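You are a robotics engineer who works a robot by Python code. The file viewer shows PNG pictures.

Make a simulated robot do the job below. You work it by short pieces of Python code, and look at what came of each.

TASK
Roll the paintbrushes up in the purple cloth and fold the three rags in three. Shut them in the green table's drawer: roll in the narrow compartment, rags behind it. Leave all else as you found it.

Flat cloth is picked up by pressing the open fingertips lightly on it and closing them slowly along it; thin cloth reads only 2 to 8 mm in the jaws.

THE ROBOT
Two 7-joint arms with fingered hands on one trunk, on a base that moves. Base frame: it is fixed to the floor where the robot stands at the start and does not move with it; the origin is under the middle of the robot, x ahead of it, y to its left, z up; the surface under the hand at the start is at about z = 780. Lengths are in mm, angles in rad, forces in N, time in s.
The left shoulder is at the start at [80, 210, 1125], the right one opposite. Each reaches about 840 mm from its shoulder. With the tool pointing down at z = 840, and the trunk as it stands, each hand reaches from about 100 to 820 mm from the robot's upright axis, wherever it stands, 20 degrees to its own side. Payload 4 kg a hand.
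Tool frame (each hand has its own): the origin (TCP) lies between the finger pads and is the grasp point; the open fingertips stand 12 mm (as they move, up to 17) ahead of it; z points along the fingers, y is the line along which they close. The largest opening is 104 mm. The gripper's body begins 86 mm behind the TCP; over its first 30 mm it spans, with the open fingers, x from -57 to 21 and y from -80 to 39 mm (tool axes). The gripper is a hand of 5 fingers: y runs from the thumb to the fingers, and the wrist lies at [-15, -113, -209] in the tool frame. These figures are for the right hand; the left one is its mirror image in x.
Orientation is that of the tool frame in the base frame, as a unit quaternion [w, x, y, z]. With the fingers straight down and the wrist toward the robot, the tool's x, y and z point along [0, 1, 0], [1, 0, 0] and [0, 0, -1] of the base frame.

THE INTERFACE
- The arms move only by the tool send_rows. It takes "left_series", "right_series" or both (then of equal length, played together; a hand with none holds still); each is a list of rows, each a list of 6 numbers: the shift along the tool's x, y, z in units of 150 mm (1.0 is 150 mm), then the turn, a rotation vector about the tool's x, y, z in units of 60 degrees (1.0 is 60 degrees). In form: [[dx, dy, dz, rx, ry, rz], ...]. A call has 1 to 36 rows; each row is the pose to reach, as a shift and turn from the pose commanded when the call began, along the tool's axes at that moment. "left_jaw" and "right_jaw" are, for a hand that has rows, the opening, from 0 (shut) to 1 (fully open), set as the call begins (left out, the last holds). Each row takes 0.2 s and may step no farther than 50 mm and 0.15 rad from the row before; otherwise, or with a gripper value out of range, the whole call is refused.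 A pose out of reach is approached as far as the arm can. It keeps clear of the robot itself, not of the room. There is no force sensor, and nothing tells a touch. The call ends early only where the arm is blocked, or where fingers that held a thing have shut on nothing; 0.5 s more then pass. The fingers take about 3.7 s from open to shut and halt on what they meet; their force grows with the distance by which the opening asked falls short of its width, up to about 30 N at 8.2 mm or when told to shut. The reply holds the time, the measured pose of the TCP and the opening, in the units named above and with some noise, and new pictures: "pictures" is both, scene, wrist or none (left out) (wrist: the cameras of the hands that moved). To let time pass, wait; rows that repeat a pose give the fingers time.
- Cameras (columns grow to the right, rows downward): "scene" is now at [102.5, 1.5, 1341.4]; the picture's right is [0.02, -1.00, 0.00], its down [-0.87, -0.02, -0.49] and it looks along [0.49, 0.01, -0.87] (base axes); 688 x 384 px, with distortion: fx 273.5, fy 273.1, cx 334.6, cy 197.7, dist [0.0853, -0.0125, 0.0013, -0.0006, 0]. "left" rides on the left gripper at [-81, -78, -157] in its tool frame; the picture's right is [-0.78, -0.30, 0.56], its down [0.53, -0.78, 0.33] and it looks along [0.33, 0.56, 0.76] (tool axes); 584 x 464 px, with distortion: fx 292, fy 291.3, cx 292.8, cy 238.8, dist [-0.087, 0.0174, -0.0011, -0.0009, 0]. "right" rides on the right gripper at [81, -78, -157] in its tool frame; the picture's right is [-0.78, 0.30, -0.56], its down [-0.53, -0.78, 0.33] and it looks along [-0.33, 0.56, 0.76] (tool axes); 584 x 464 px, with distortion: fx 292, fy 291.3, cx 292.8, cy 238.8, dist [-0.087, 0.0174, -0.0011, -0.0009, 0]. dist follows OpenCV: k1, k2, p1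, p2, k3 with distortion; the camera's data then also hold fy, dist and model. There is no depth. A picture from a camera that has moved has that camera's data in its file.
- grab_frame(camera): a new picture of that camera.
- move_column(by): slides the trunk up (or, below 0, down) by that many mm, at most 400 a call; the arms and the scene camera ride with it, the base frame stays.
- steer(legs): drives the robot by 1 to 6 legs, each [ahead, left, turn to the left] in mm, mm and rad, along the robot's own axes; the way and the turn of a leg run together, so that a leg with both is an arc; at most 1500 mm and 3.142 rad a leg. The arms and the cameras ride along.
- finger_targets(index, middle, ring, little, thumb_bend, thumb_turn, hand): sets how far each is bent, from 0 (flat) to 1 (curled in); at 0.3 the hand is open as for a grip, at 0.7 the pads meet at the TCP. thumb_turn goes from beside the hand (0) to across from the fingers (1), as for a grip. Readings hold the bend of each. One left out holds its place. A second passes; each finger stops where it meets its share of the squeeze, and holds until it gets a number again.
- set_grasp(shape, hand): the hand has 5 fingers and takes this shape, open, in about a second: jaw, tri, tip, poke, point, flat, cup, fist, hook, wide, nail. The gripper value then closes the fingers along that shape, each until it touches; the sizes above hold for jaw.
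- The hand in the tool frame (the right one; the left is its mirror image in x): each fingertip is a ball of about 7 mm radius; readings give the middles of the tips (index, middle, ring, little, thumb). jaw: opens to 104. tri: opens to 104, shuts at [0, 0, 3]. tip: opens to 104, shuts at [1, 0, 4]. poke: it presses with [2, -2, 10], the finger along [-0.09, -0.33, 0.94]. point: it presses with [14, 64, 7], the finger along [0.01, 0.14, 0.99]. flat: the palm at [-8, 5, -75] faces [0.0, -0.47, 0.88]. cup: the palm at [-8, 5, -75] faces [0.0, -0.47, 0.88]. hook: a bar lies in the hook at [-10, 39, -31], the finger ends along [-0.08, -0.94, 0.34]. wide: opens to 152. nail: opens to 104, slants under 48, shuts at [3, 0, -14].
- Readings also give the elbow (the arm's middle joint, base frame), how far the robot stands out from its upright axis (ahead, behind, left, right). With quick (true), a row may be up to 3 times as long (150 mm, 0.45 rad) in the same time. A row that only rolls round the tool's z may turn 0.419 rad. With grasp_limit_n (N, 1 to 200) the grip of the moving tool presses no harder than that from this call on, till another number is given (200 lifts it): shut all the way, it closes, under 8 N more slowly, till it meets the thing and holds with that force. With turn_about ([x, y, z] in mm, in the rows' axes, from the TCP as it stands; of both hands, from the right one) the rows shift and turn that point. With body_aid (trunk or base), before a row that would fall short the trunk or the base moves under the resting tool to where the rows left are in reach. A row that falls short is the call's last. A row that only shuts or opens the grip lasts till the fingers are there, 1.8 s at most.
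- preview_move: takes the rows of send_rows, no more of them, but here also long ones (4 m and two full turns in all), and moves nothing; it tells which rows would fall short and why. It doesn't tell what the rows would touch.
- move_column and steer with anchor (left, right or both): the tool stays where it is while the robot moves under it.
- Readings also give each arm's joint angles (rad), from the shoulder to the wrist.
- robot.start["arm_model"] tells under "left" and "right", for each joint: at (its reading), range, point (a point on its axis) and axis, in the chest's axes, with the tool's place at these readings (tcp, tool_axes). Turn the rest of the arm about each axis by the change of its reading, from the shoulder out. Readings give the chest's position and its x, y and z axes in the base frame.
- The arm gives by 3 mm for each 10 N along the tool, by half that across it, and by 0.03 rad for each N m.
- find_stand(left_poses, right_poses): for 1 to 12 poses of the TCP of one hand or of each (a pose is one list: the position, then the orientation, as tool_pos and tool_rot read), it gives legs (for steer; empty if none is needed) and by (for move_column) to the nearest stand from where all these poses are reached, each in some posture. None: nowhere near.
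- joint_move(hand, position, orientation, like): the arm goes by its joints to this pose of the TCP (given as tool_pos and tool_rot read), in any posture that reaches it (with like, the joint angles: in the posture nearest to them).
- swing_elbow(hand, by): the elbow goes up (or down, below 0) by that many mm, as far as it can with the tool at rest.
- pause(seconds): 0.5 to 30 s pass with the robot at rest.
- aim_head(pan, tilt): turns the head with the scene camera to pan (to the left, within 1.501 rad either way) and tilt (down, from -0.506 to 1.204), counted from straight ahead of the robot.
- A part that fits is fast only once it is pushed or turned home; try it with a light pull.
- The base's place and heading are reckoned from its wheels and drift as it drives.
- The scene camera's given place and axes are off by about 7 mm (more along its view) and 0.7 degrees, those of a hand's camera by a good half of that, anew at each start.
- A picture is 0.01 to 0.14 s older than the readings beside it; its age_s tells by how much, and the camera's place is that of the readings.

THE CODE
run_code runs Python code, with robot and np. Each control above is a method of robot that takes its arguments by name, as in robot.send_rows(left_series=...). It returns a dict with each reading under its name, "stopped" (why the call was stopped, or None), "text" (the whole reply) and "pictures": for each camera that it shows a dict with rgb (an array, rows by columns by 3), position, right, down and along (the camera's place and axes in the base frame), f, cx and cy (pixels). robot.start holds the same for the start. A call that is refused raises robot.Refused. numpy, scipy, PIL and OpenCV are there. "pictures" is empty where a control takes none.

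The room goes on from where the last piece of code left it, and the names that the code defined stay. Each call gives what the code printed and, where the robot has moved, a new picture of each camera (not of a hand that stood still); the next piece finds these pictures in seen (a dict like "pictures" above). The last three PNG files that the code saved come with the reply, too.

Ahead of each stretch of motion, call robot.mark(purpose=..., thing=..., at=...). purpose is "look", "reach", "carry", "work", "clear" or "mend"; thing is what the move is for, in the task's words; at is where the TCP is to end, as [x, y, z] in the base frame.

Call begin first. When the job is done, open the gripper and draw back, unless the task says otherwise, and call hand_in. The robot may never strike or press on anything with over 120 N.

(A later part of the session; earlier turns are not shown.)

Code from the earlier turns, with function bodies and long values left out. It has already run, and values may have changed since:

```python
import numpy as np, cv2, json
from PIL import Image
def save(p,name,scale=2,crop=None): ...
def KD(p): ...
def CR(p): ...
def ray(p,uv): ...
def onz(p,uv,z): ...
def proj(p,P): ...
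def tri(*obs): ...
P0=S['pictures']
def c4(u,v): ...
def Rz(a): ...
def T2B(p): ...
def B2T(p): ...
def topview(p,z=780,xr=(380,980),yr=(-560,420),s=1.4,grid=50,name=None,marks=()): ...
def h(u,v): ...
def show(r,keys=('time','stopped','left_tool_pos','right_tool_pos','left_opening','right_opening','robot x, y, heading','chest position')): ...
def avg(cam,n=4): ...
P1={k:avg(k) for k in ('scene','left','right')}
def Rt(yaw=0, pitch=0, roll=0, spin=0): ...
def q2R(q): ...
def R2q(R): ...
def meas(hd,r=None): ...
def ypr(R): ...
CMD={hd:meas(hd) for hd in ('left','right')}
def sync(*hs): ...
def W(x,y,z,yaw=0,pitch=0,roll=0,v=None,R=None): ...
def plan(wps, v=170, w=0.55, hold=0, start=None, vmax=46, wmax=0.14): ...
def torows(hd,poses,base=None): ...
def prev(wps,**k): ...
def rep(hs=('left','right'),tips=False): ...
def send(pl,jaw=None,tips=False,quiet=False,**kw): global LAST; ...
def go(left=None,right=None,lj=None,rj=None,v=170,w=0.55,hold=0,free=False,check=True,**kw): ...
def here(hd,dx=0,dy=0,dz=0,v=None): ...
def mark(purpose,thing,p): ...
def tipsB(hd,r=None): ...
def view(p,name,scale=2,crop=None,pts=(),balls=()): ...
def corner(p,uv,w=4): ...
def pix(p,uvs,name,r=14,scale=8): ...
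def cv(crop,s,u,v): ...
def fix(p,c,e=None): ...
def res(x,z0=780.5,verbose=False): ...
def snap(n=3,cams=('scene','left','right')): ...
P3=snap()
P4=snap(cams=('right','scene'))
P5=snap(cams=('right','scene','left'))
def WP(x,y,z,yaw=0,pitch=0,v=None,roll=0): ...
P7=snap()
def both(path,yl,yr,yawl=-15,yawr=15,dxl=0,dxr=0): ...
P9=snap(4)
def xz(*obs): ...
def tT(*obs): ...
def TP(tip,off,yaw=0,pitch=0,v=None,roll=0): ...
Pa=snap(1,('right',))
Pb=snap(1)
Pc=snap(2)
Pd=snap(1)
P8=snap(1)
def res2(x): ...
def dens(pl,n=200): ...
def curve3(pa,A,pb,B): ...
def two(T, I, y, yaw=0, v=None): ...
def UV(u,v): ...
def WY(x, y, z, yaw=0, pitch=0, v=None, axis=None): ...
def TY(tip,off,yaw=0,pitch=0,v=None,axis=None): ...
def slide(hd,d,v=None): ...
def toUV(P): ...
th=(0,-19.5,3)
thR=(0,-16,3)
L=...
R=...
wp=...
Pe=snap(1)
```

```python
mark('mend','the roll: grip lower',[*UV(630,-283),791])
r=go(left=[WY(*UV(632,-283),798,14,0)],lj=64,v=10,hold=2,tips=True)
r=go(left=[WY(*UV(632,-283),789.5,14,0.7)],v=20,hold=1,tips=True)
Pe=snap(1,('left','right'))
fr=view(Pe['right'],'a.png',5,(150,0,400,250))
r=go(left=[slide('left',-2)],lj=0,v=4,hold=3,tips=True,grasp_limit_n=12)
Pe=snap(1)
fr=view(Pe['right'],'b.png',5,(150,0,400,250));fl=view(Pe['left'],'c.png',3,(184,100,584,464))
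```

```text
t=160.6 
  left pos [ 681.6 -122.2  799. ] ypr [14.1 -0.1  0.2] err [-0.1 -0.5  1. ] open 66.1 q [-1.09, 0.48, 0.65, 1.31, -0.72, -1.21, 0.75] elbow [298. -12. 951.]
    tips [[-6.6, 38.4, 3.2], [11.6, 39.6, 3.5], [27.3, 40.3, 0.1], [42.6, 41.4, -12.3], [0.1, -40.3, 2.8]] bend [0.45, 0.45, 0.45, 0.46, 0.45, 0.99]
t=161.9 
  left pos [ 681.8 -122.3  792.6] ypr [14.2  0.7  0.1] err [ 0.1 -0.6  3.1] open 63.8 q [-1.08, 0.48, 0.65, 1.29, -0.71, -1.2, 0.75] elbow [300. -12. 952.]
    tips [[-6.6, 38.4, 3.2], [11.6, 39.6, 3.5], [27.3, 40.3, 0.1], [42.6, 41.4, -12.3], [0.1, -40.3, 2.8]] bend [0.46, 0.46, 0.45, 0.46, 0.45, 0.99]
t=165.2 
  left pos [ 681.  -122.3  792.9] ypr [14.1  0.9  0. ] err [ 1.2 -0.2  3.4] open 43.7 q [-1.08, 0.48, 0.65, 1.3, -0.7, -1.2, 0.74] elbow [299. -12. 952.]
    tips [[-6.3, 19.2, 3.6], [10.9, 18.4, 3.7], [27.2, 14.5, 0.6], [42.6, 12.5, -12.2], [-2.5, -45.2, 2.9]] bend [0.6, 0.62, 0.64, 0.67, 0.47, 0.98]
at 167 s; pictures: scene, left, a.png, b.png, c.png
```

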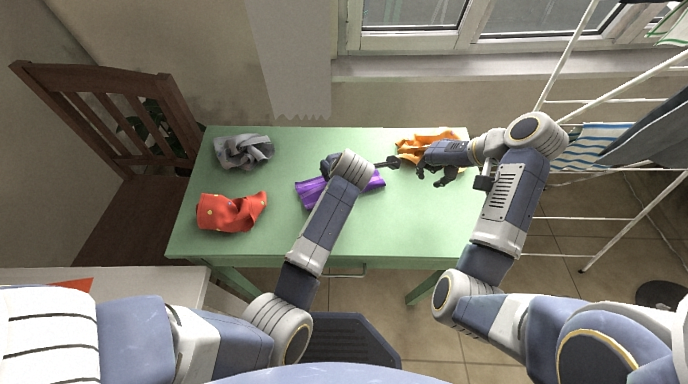

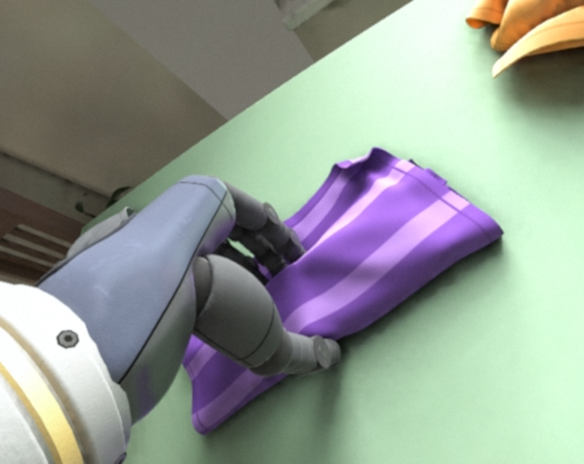

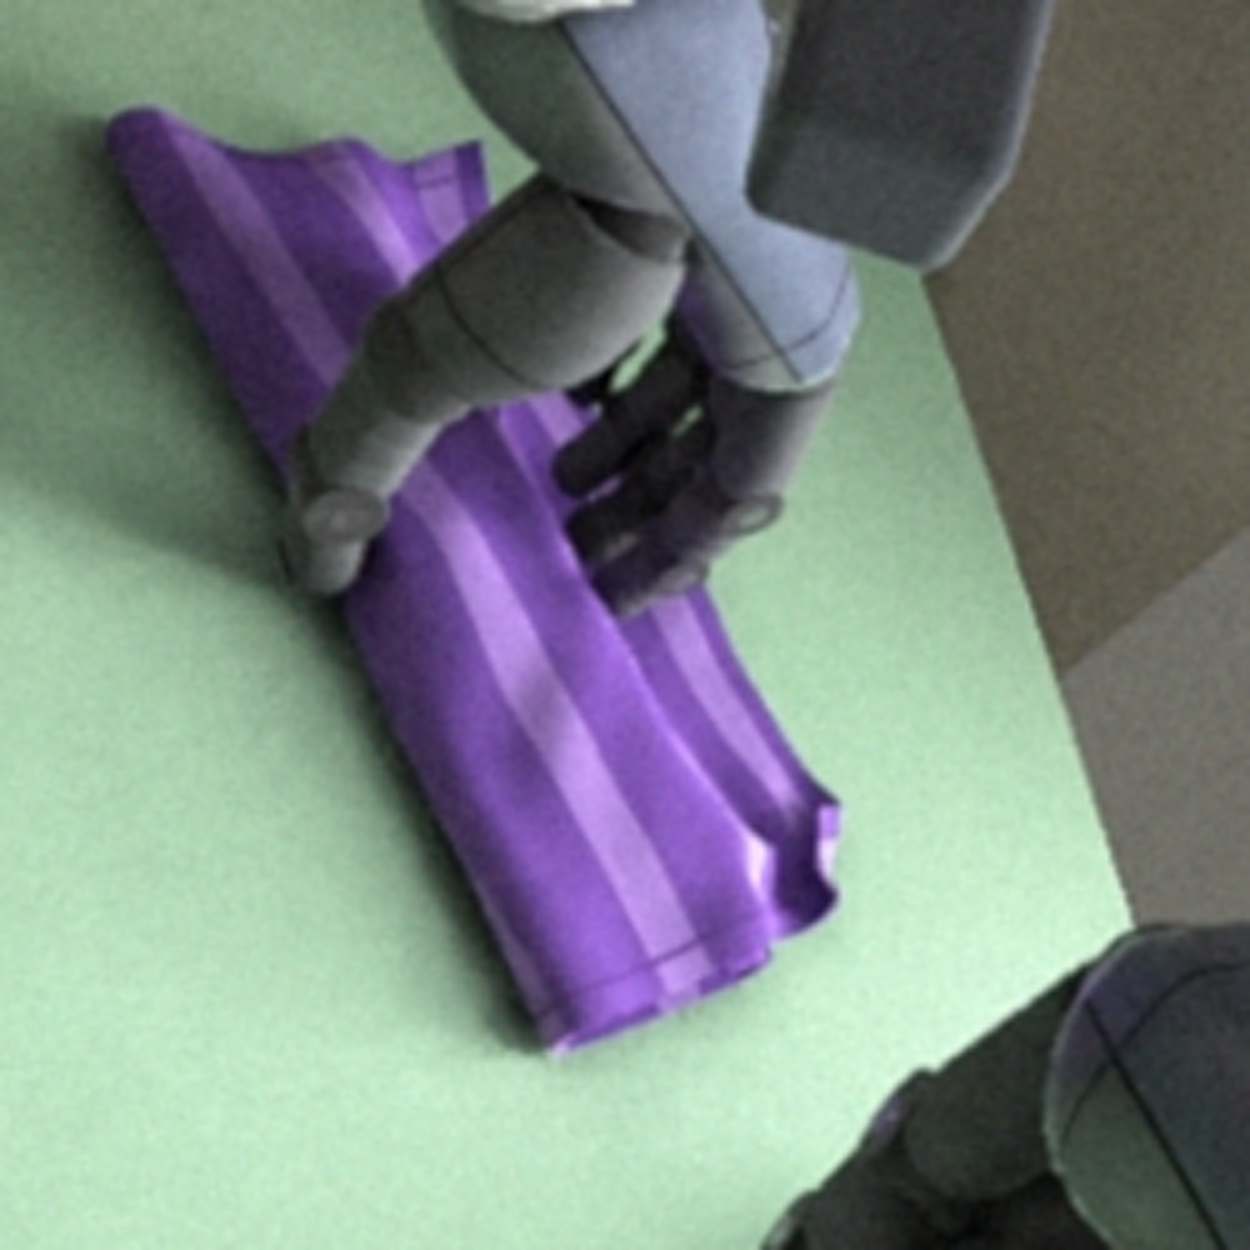

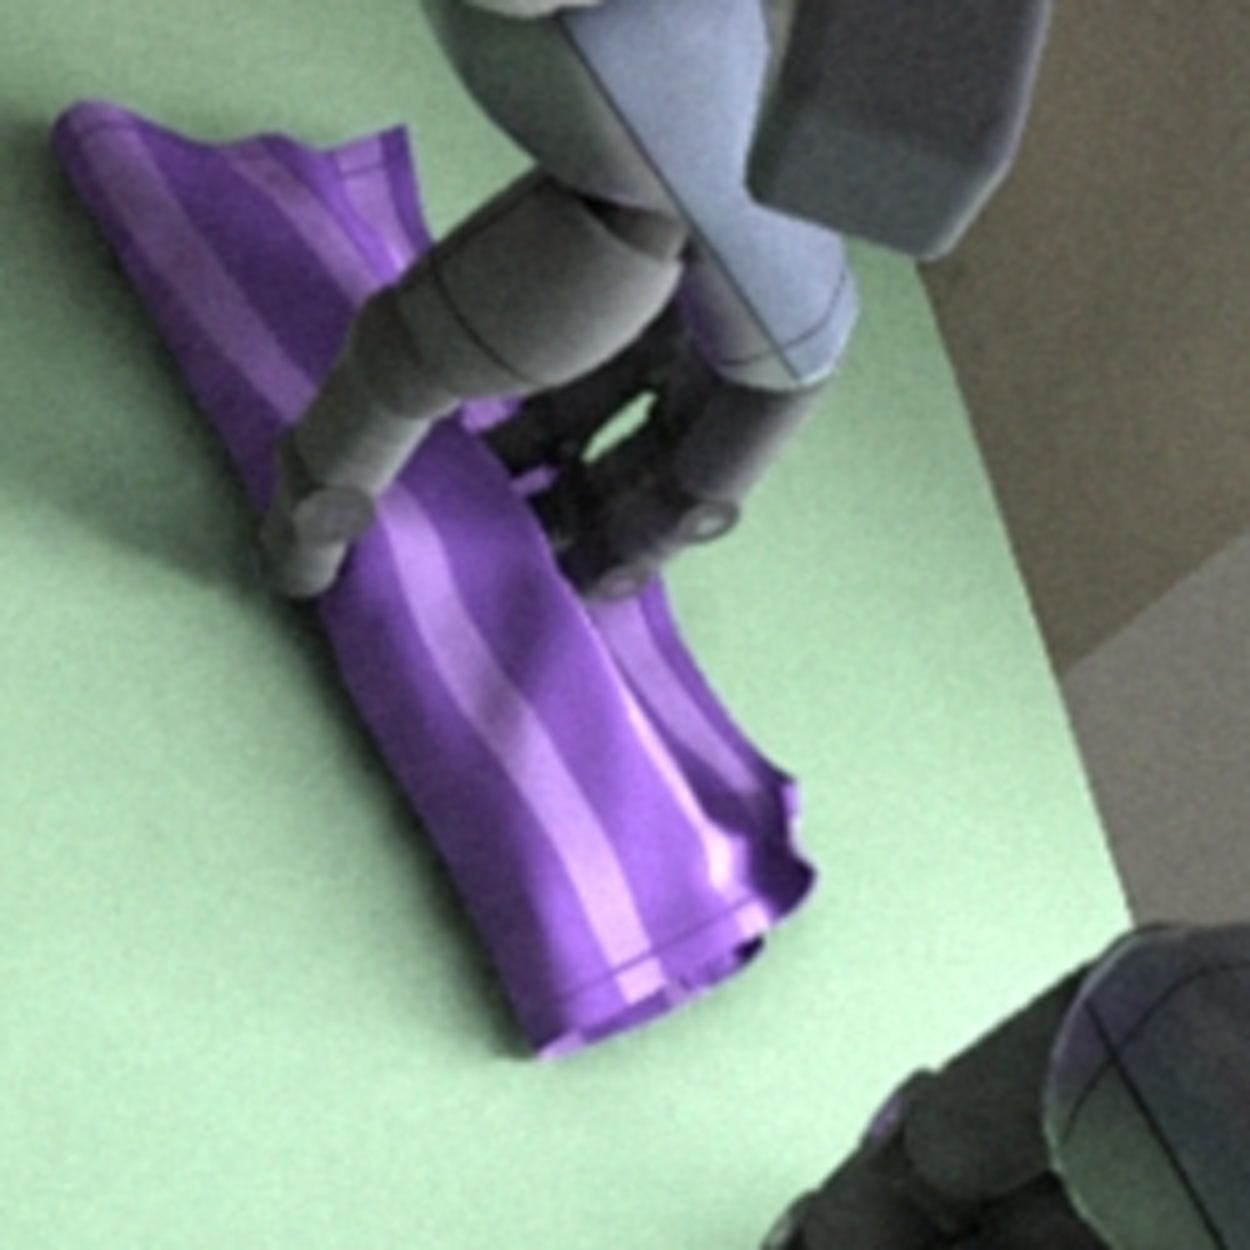

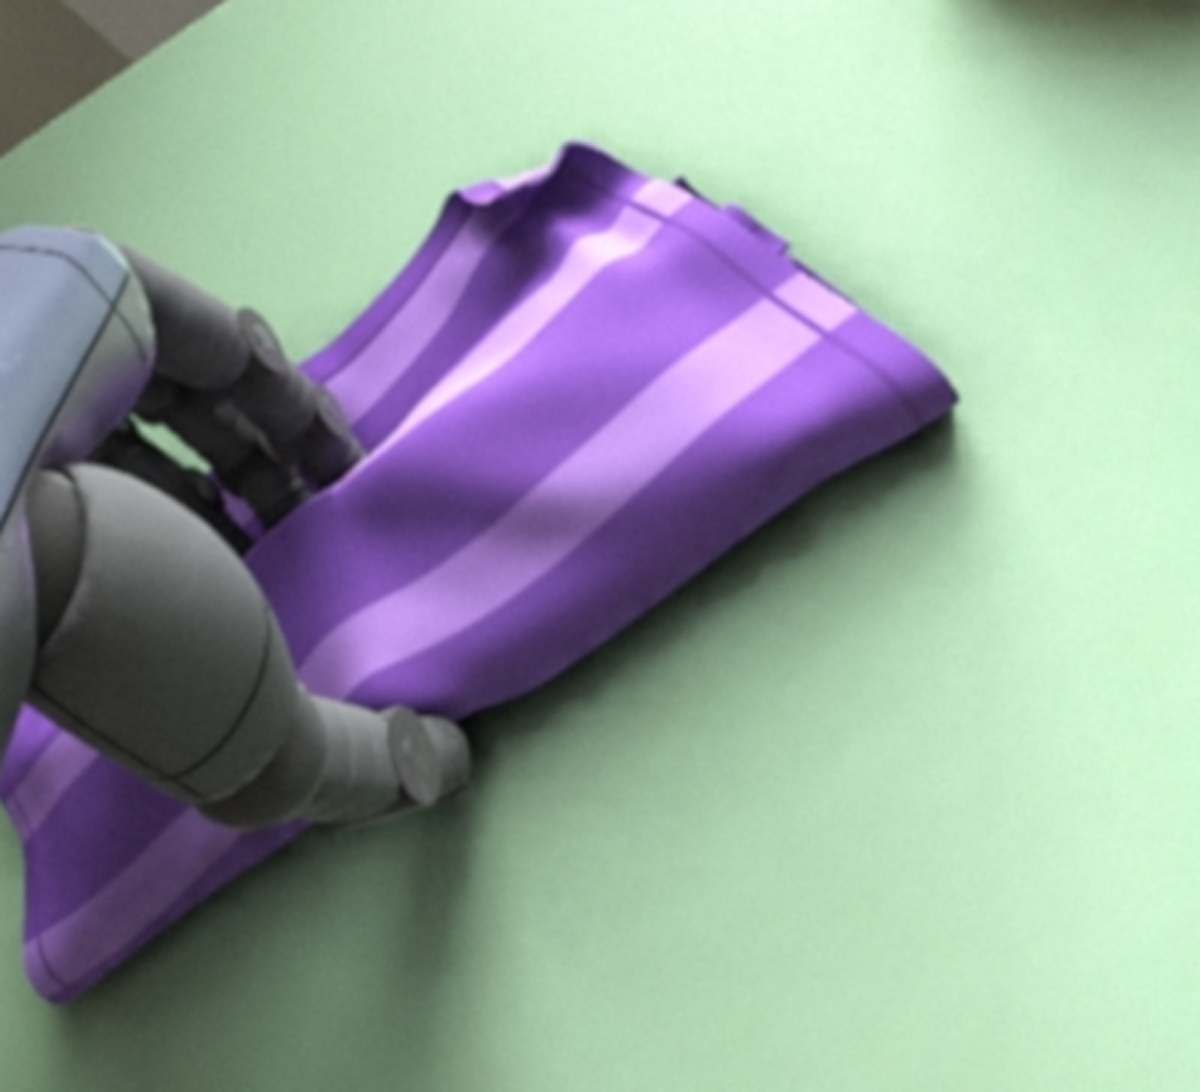

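```python
S=snap(1)
view(S['scene'],'a.png',2)
view(S['left'],'b.png',2)
view(S['right'],'c.png',2)
rep(tips=True)
print(CMD)
```

```text
t=165.2 
  left pos [ 681.  -122.3  792.9] ypr [14.1  0.9  0. ] err [ 1.2 -0.2  3.4] open 43.7 q [-1.08, 0.48, 0.65, 1.3, -0.7, -1.2, 0.74] elbow [299. -12. 952.]
    tips [[-6.3, 19.2, 3.6], [10.9, 18.4, 3.7], [27.2, 14.5, 0.6], [42.6, 12.5, -12.2], [-2.5, -45.2, 2.9]] bend [0.6, 0.62, 0.64, 0.67, 0.47, 0.98]
  right pos [ 650.1 -334.8  860.4] ypr [55.3  0.1 -0.1] err [-0.2  0.2  0.2] open 25.8 q [0.15, 0.4, 0.25, 1.57, 0.54, -1.76, -1.19] elbow [ 348. -325.  941.]
    tips [[0.3, 19.7, 4.5], [-9.1, -3.8, -46.3], [-24.2, -7.5, -56.5], [-35.7, -8.0, -61.4], [0.4, -20.3, 2.7]] bend [0.6, 0.93, 0.95, 0.96, 0.6, 1.0]
{'left': (array([ 679.8, -122.2,  789.5]), array([[-0.2,  1. , -0. ],
       [ 1. ,  0.2, -0. ],
       [-0. , -0. , -1. ]])), 'right': (array([ 650.3, -335. ,  860.2]), array([[-0.8,  0.6, -0. ],
       [ 0.6,  0.8, -0. ],
       [-0. , -0. , -1. ]]))}
at 171 s; pictures: a.png, b.png, c.png
```

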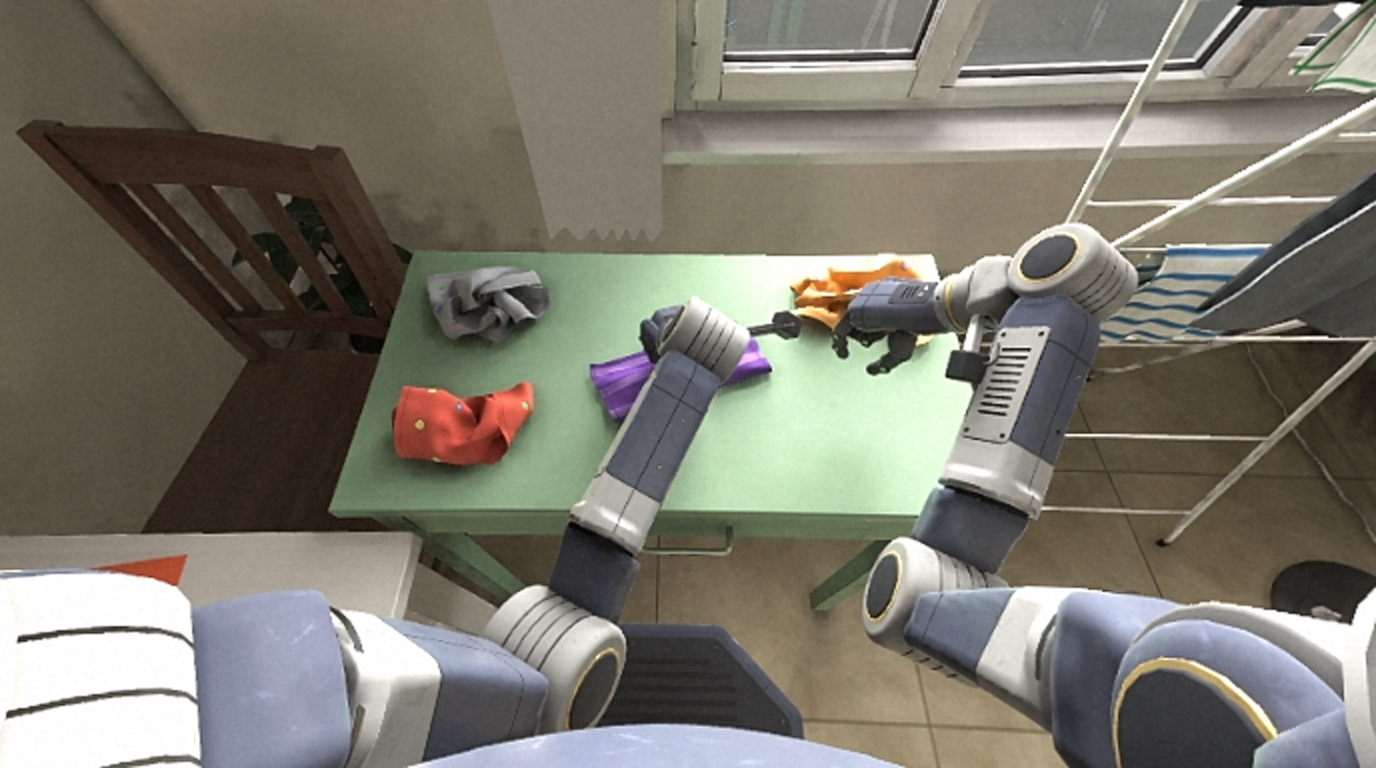

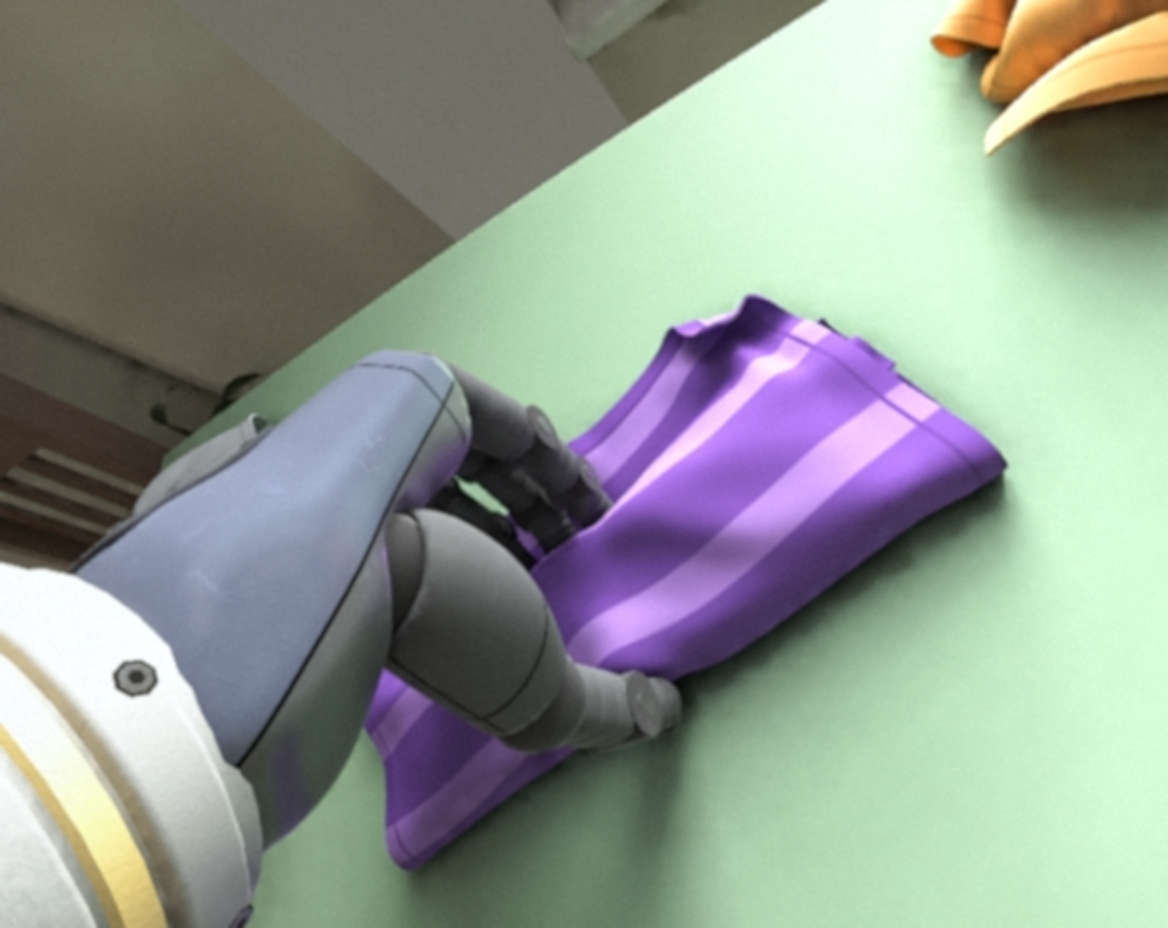

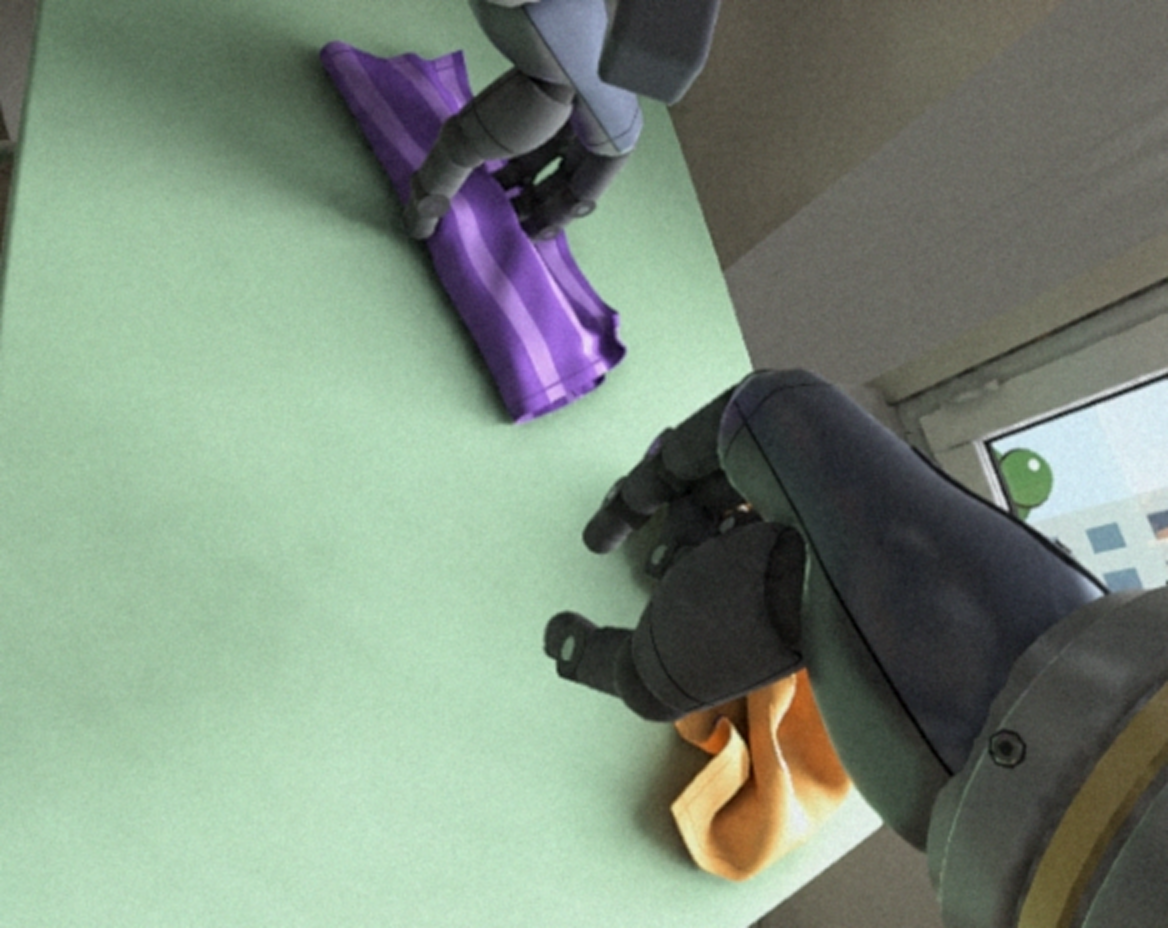

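```python
mark('work','roll of paintbrushes',(680,-122,850))
go(left=[here('left',dz=18,v=30)],tips=True)
S=snap(1,('left','right'))
view(S['left'],'b.png',2)
view(S['right'],'c.png',4,crop=(130,0,400,240))
```

```text
t=173.0 
  left pos [ 679.3 -122.5  807.7] ypr [14.1  1.1  0. ] err [-0.5 -0.4  0.2] open 18.6 q [-1.1, 0.5, 0.68, 1.34, -0.71, -1.24, 0.71] elbow [298. -18. 954.]
    tips [[-5.2, 4.8, 3.0], [11.4, 6.9, 2.6], [27.3, 11.6, -0.5], [43.2, 6.7, -11.8], [-1.5, -25.1, 1.9]] bend [0.71, 0.7, 0.67, 0.71, 0.55, 1.0]
at 174 s; pictures: scene, left, b.png, c.png
```

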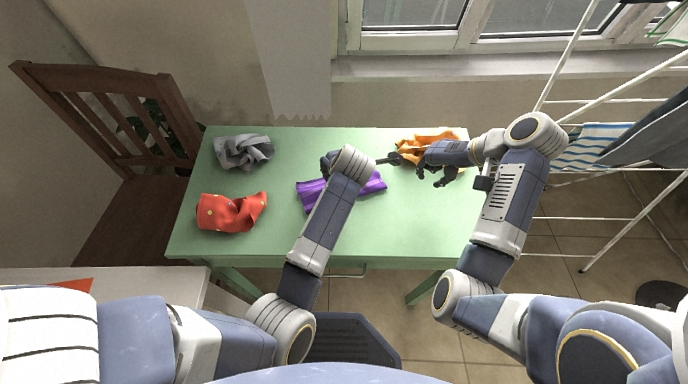

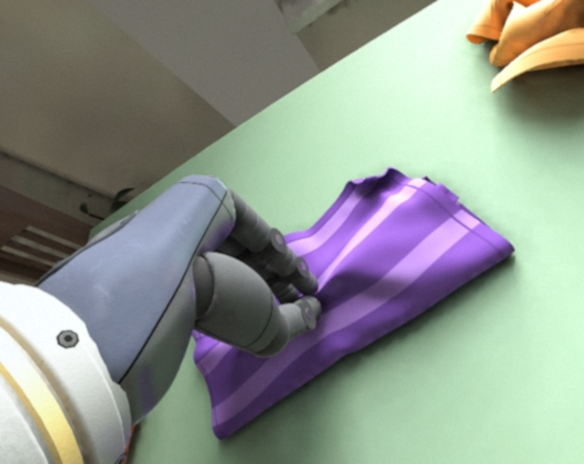

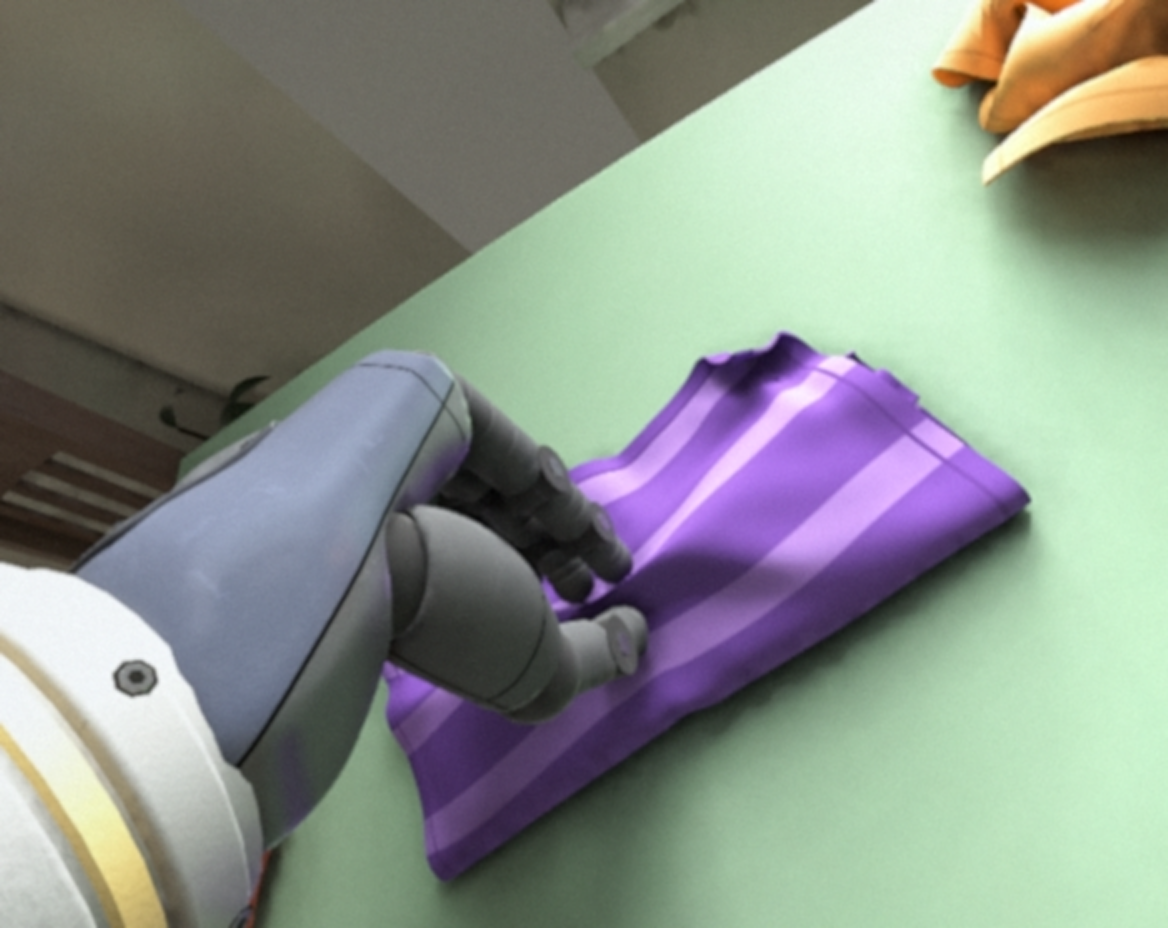

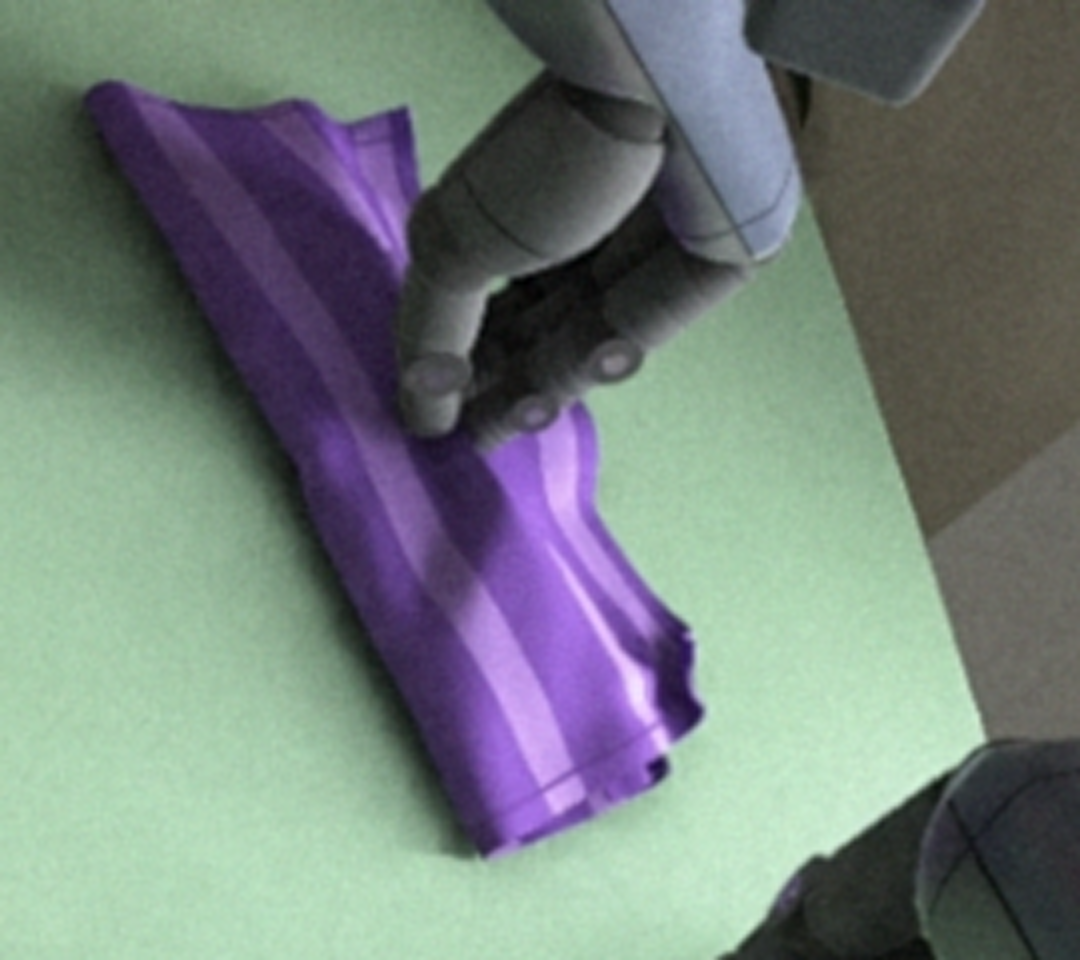

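```python
import os,glob
print(sorted([(round(os.path.getmtime(f)%100000),f) for f in glob.glob('*.png')]))
for k,v in list(globals().items()):
    if isinstance(v,dict) and not k.startswith('_'):
        if 'rgb' in v: print(k,'pic',B2T(np.array(v['position'])).round())
        elif any(isinstance(x,dict) and 'rgb' in x for x in v.values()): print(k,{a:B2T(np.array(x['position'])).round().tolist() for a,x in v.items() if isinstance(x,dict) and 'rgb' in x})
print(os.getcwd())
```

```text
[(33777, 'a.png'), (33821, 'b.png'), (33821, 'c.png')]
seen {'scene': [273.0, -106.0, 1442.0], 'right': [539.0, -352.0, 1018.0], 'left': [628.0, -220.0, 966.0]}
S {'left': [624.0, -216.0, 969.0], 'right': [534.0, -352.0, 1021.0]}
p pic [ 273. -104. 1441.]
P0 {'scene': [98.0, -29.0, 1341.0], 'right': [415.0, -229.0, 1035.0], 'left': [318.0, 46.0, 1005.0]}
sc pic [  98.  -29. 1341.]
L0 pic [ 318.   46. 1005.]
R0 pic [ 415. -229. 1035.]
P1 {'scene': [273.0, -105.0, 1441.0], 'left': [461.0, 31.0, 1106.0], 'right': [634.0, -203.0, 1136.0]}
P2 {'scene': [273.0, -104.0, 1441.0], 'left': [428.0, 52.0, 979.0], 'right': [733.0, -84.0, 980.0]}
P {'scene': [273.0, -104.0, 1441.0], 'left': [428.0, 52.0, 979.0], 'right': [733.0, -84.0, 980.0]}
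P3 {'scene': [272.0, -105.0, 1440.0], 'left': [510.0, 42.0, 1035.0], 'right': [587.0, -46.0, 973.0]}
P4 {'right': [746.0, -210.0, 978.0], 'scene': [273.0, -106.0, 1440.0]}
P5 {'right': [566.0, -48.0, 975.0], 'scene': [272.0, -105.0, 1440.0], 'left': [510.0, 42.0, 1035.0]}
P6 {'scene': [273.0, -107.0, 1440.0], 'left': [581.0, -208.0, 995.0], 'right': [571.0, -336.0, 1038.0]}
P7 {'scene': [273.0, -106.0, 1440.0], 'left': [631.0, -86.0, 967.0], 'right': [627.0, -156.0, 966.0]}
P8 {'scene': [270.0, -106.0, 1440.0], 'left': [445.0, -79.0, 951.0], 'right': [446.0, -162.0, 952.0]}
P9 {'scene': [271.0, -106.0, 1440.0], 'left': [463.0, -76.0, 885.0], 'right': [442.0, -170.0, 948.0]}
P9a {'left': [463.0, -76.0, 885.0]}
s_ pic [ 274. -107. 1439.]
r_ pic [ 680. -197. 1018.]
l_ pic [ 652.  -20. 1016.]
Pa {'right': [544.0, -47.0, 981.0]}
Pb {'scene': [272.0, -105.0, 1440.0], 'left': [472.0, 131.0, 1039.0], 'right': [547.0, 65.0, 983.0]}
Pc {'scene': [271.0, -106.0, 1440.0], 'left': [441.0, -77.0, 970.0], 'right': [443.0, -165.0, 971.0]}
Pd {'scene': [271.0, -106.0, 1440.0], 'left': [558.0, -137.0, 985.0], 'right': [443.0, -165.0, 971.0]}
Pe {'scene': [272.0, -108.0, 1439.0], 'left': [625.0, -215.0, 954.0], 'right': [533.0, -352.0, 1021.0]}
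Pf {'right': [704.0, -192.0, 989.0], 'left': [674.0, -14.0, 987.0]}
/workdir/runs/start0
at 174 s; pictures: none, as the robot has not moved
```

```python
def sheet(ps,name,cols=3,sc=1):
    ims=[cv2.resize(np.ascontiguousarray(p['rgb']),(int(584*sc),int(464*sc))) for p in ps]
    while len(ims)%cols: ims.append(np.zeros_like(ims[0]))
    Image.fromarray(np.vstack([np.hstack(ims[i:i+cols]) for i in range(0,len(ims),cols)])).save(name)
sheet([P3['right'],P4['right'],P5['right'],P7['left'],P7['right'],P8['left']],'a.png')
sheet([P9['left'],Pa['right'],Pb['right'],Pc['left'],Pc['right'],Pd['left']],'b.png')
```

```text
at 174 s; pictures: a.png, b.png
```

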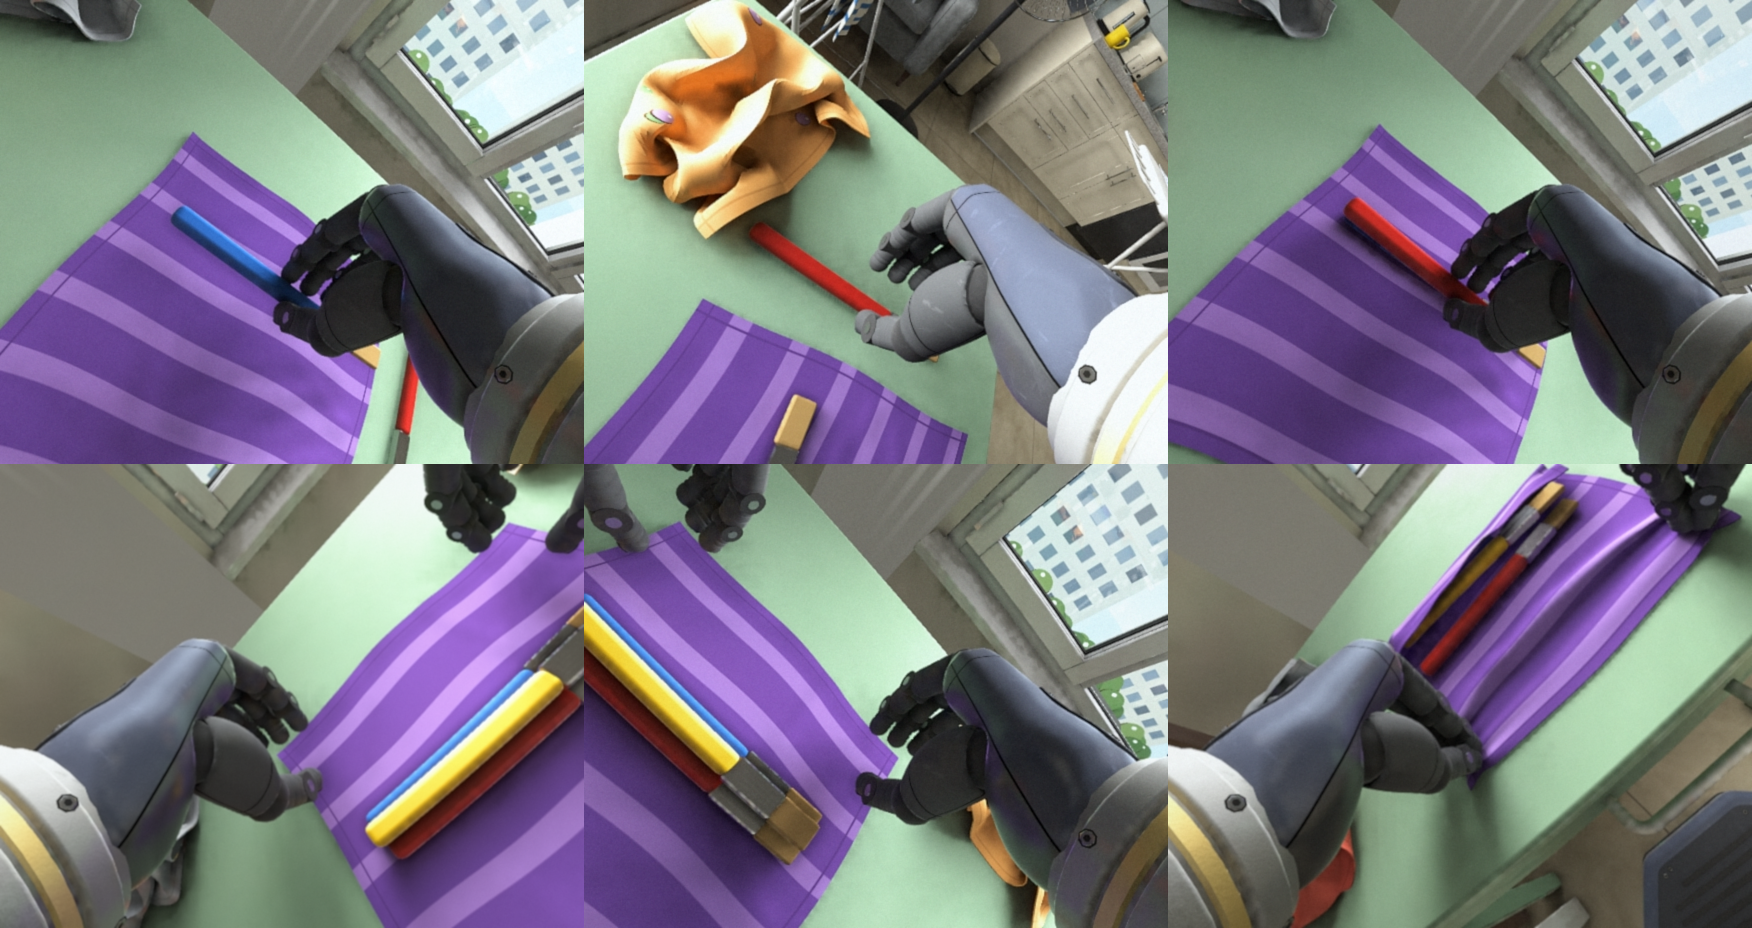

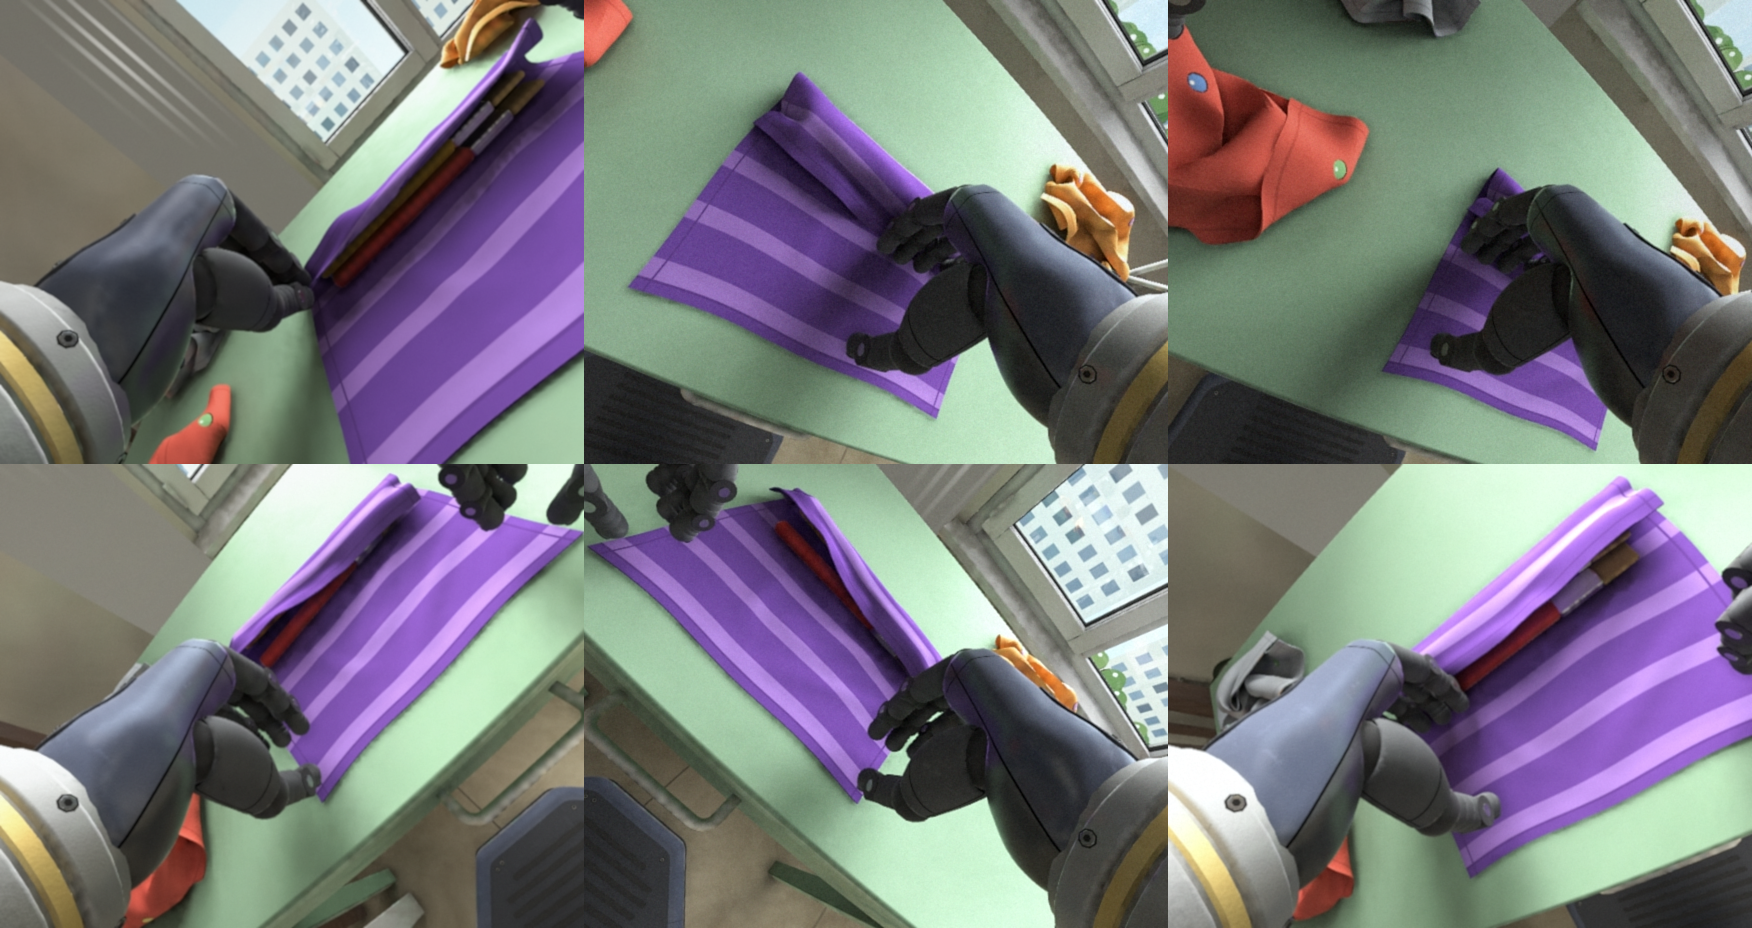

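```python
S=snap(1,('scene',))
view(P0['scene'],'a.png',4,crop=(380,0,688,300))
view(P1['scene'],'b.png',4,crop=(400,0,688,300))
view(S['scene'],'c.png',4,crop=(400,0,688,300))
for p in (P0['scene'],P1['scene'],S['scene']): print(p['position'],p['along'],p['right'])
```

```text
[ 102.5    1.5 1341.4] [ 0.5  0.  -0.9] [ 0. -1.  0.]
[ 291.8  -20.4 1441.3] [ 0.5  0.2 -0.9] [ 0.3 -0.9 -0. ]
[ 292.4  -23.4 1438.9] [ 0.5  0.2 -0.9] [ 0.3 -1.  -0. ]
at 174 s; pictures: a.png, b.png, c.png
```

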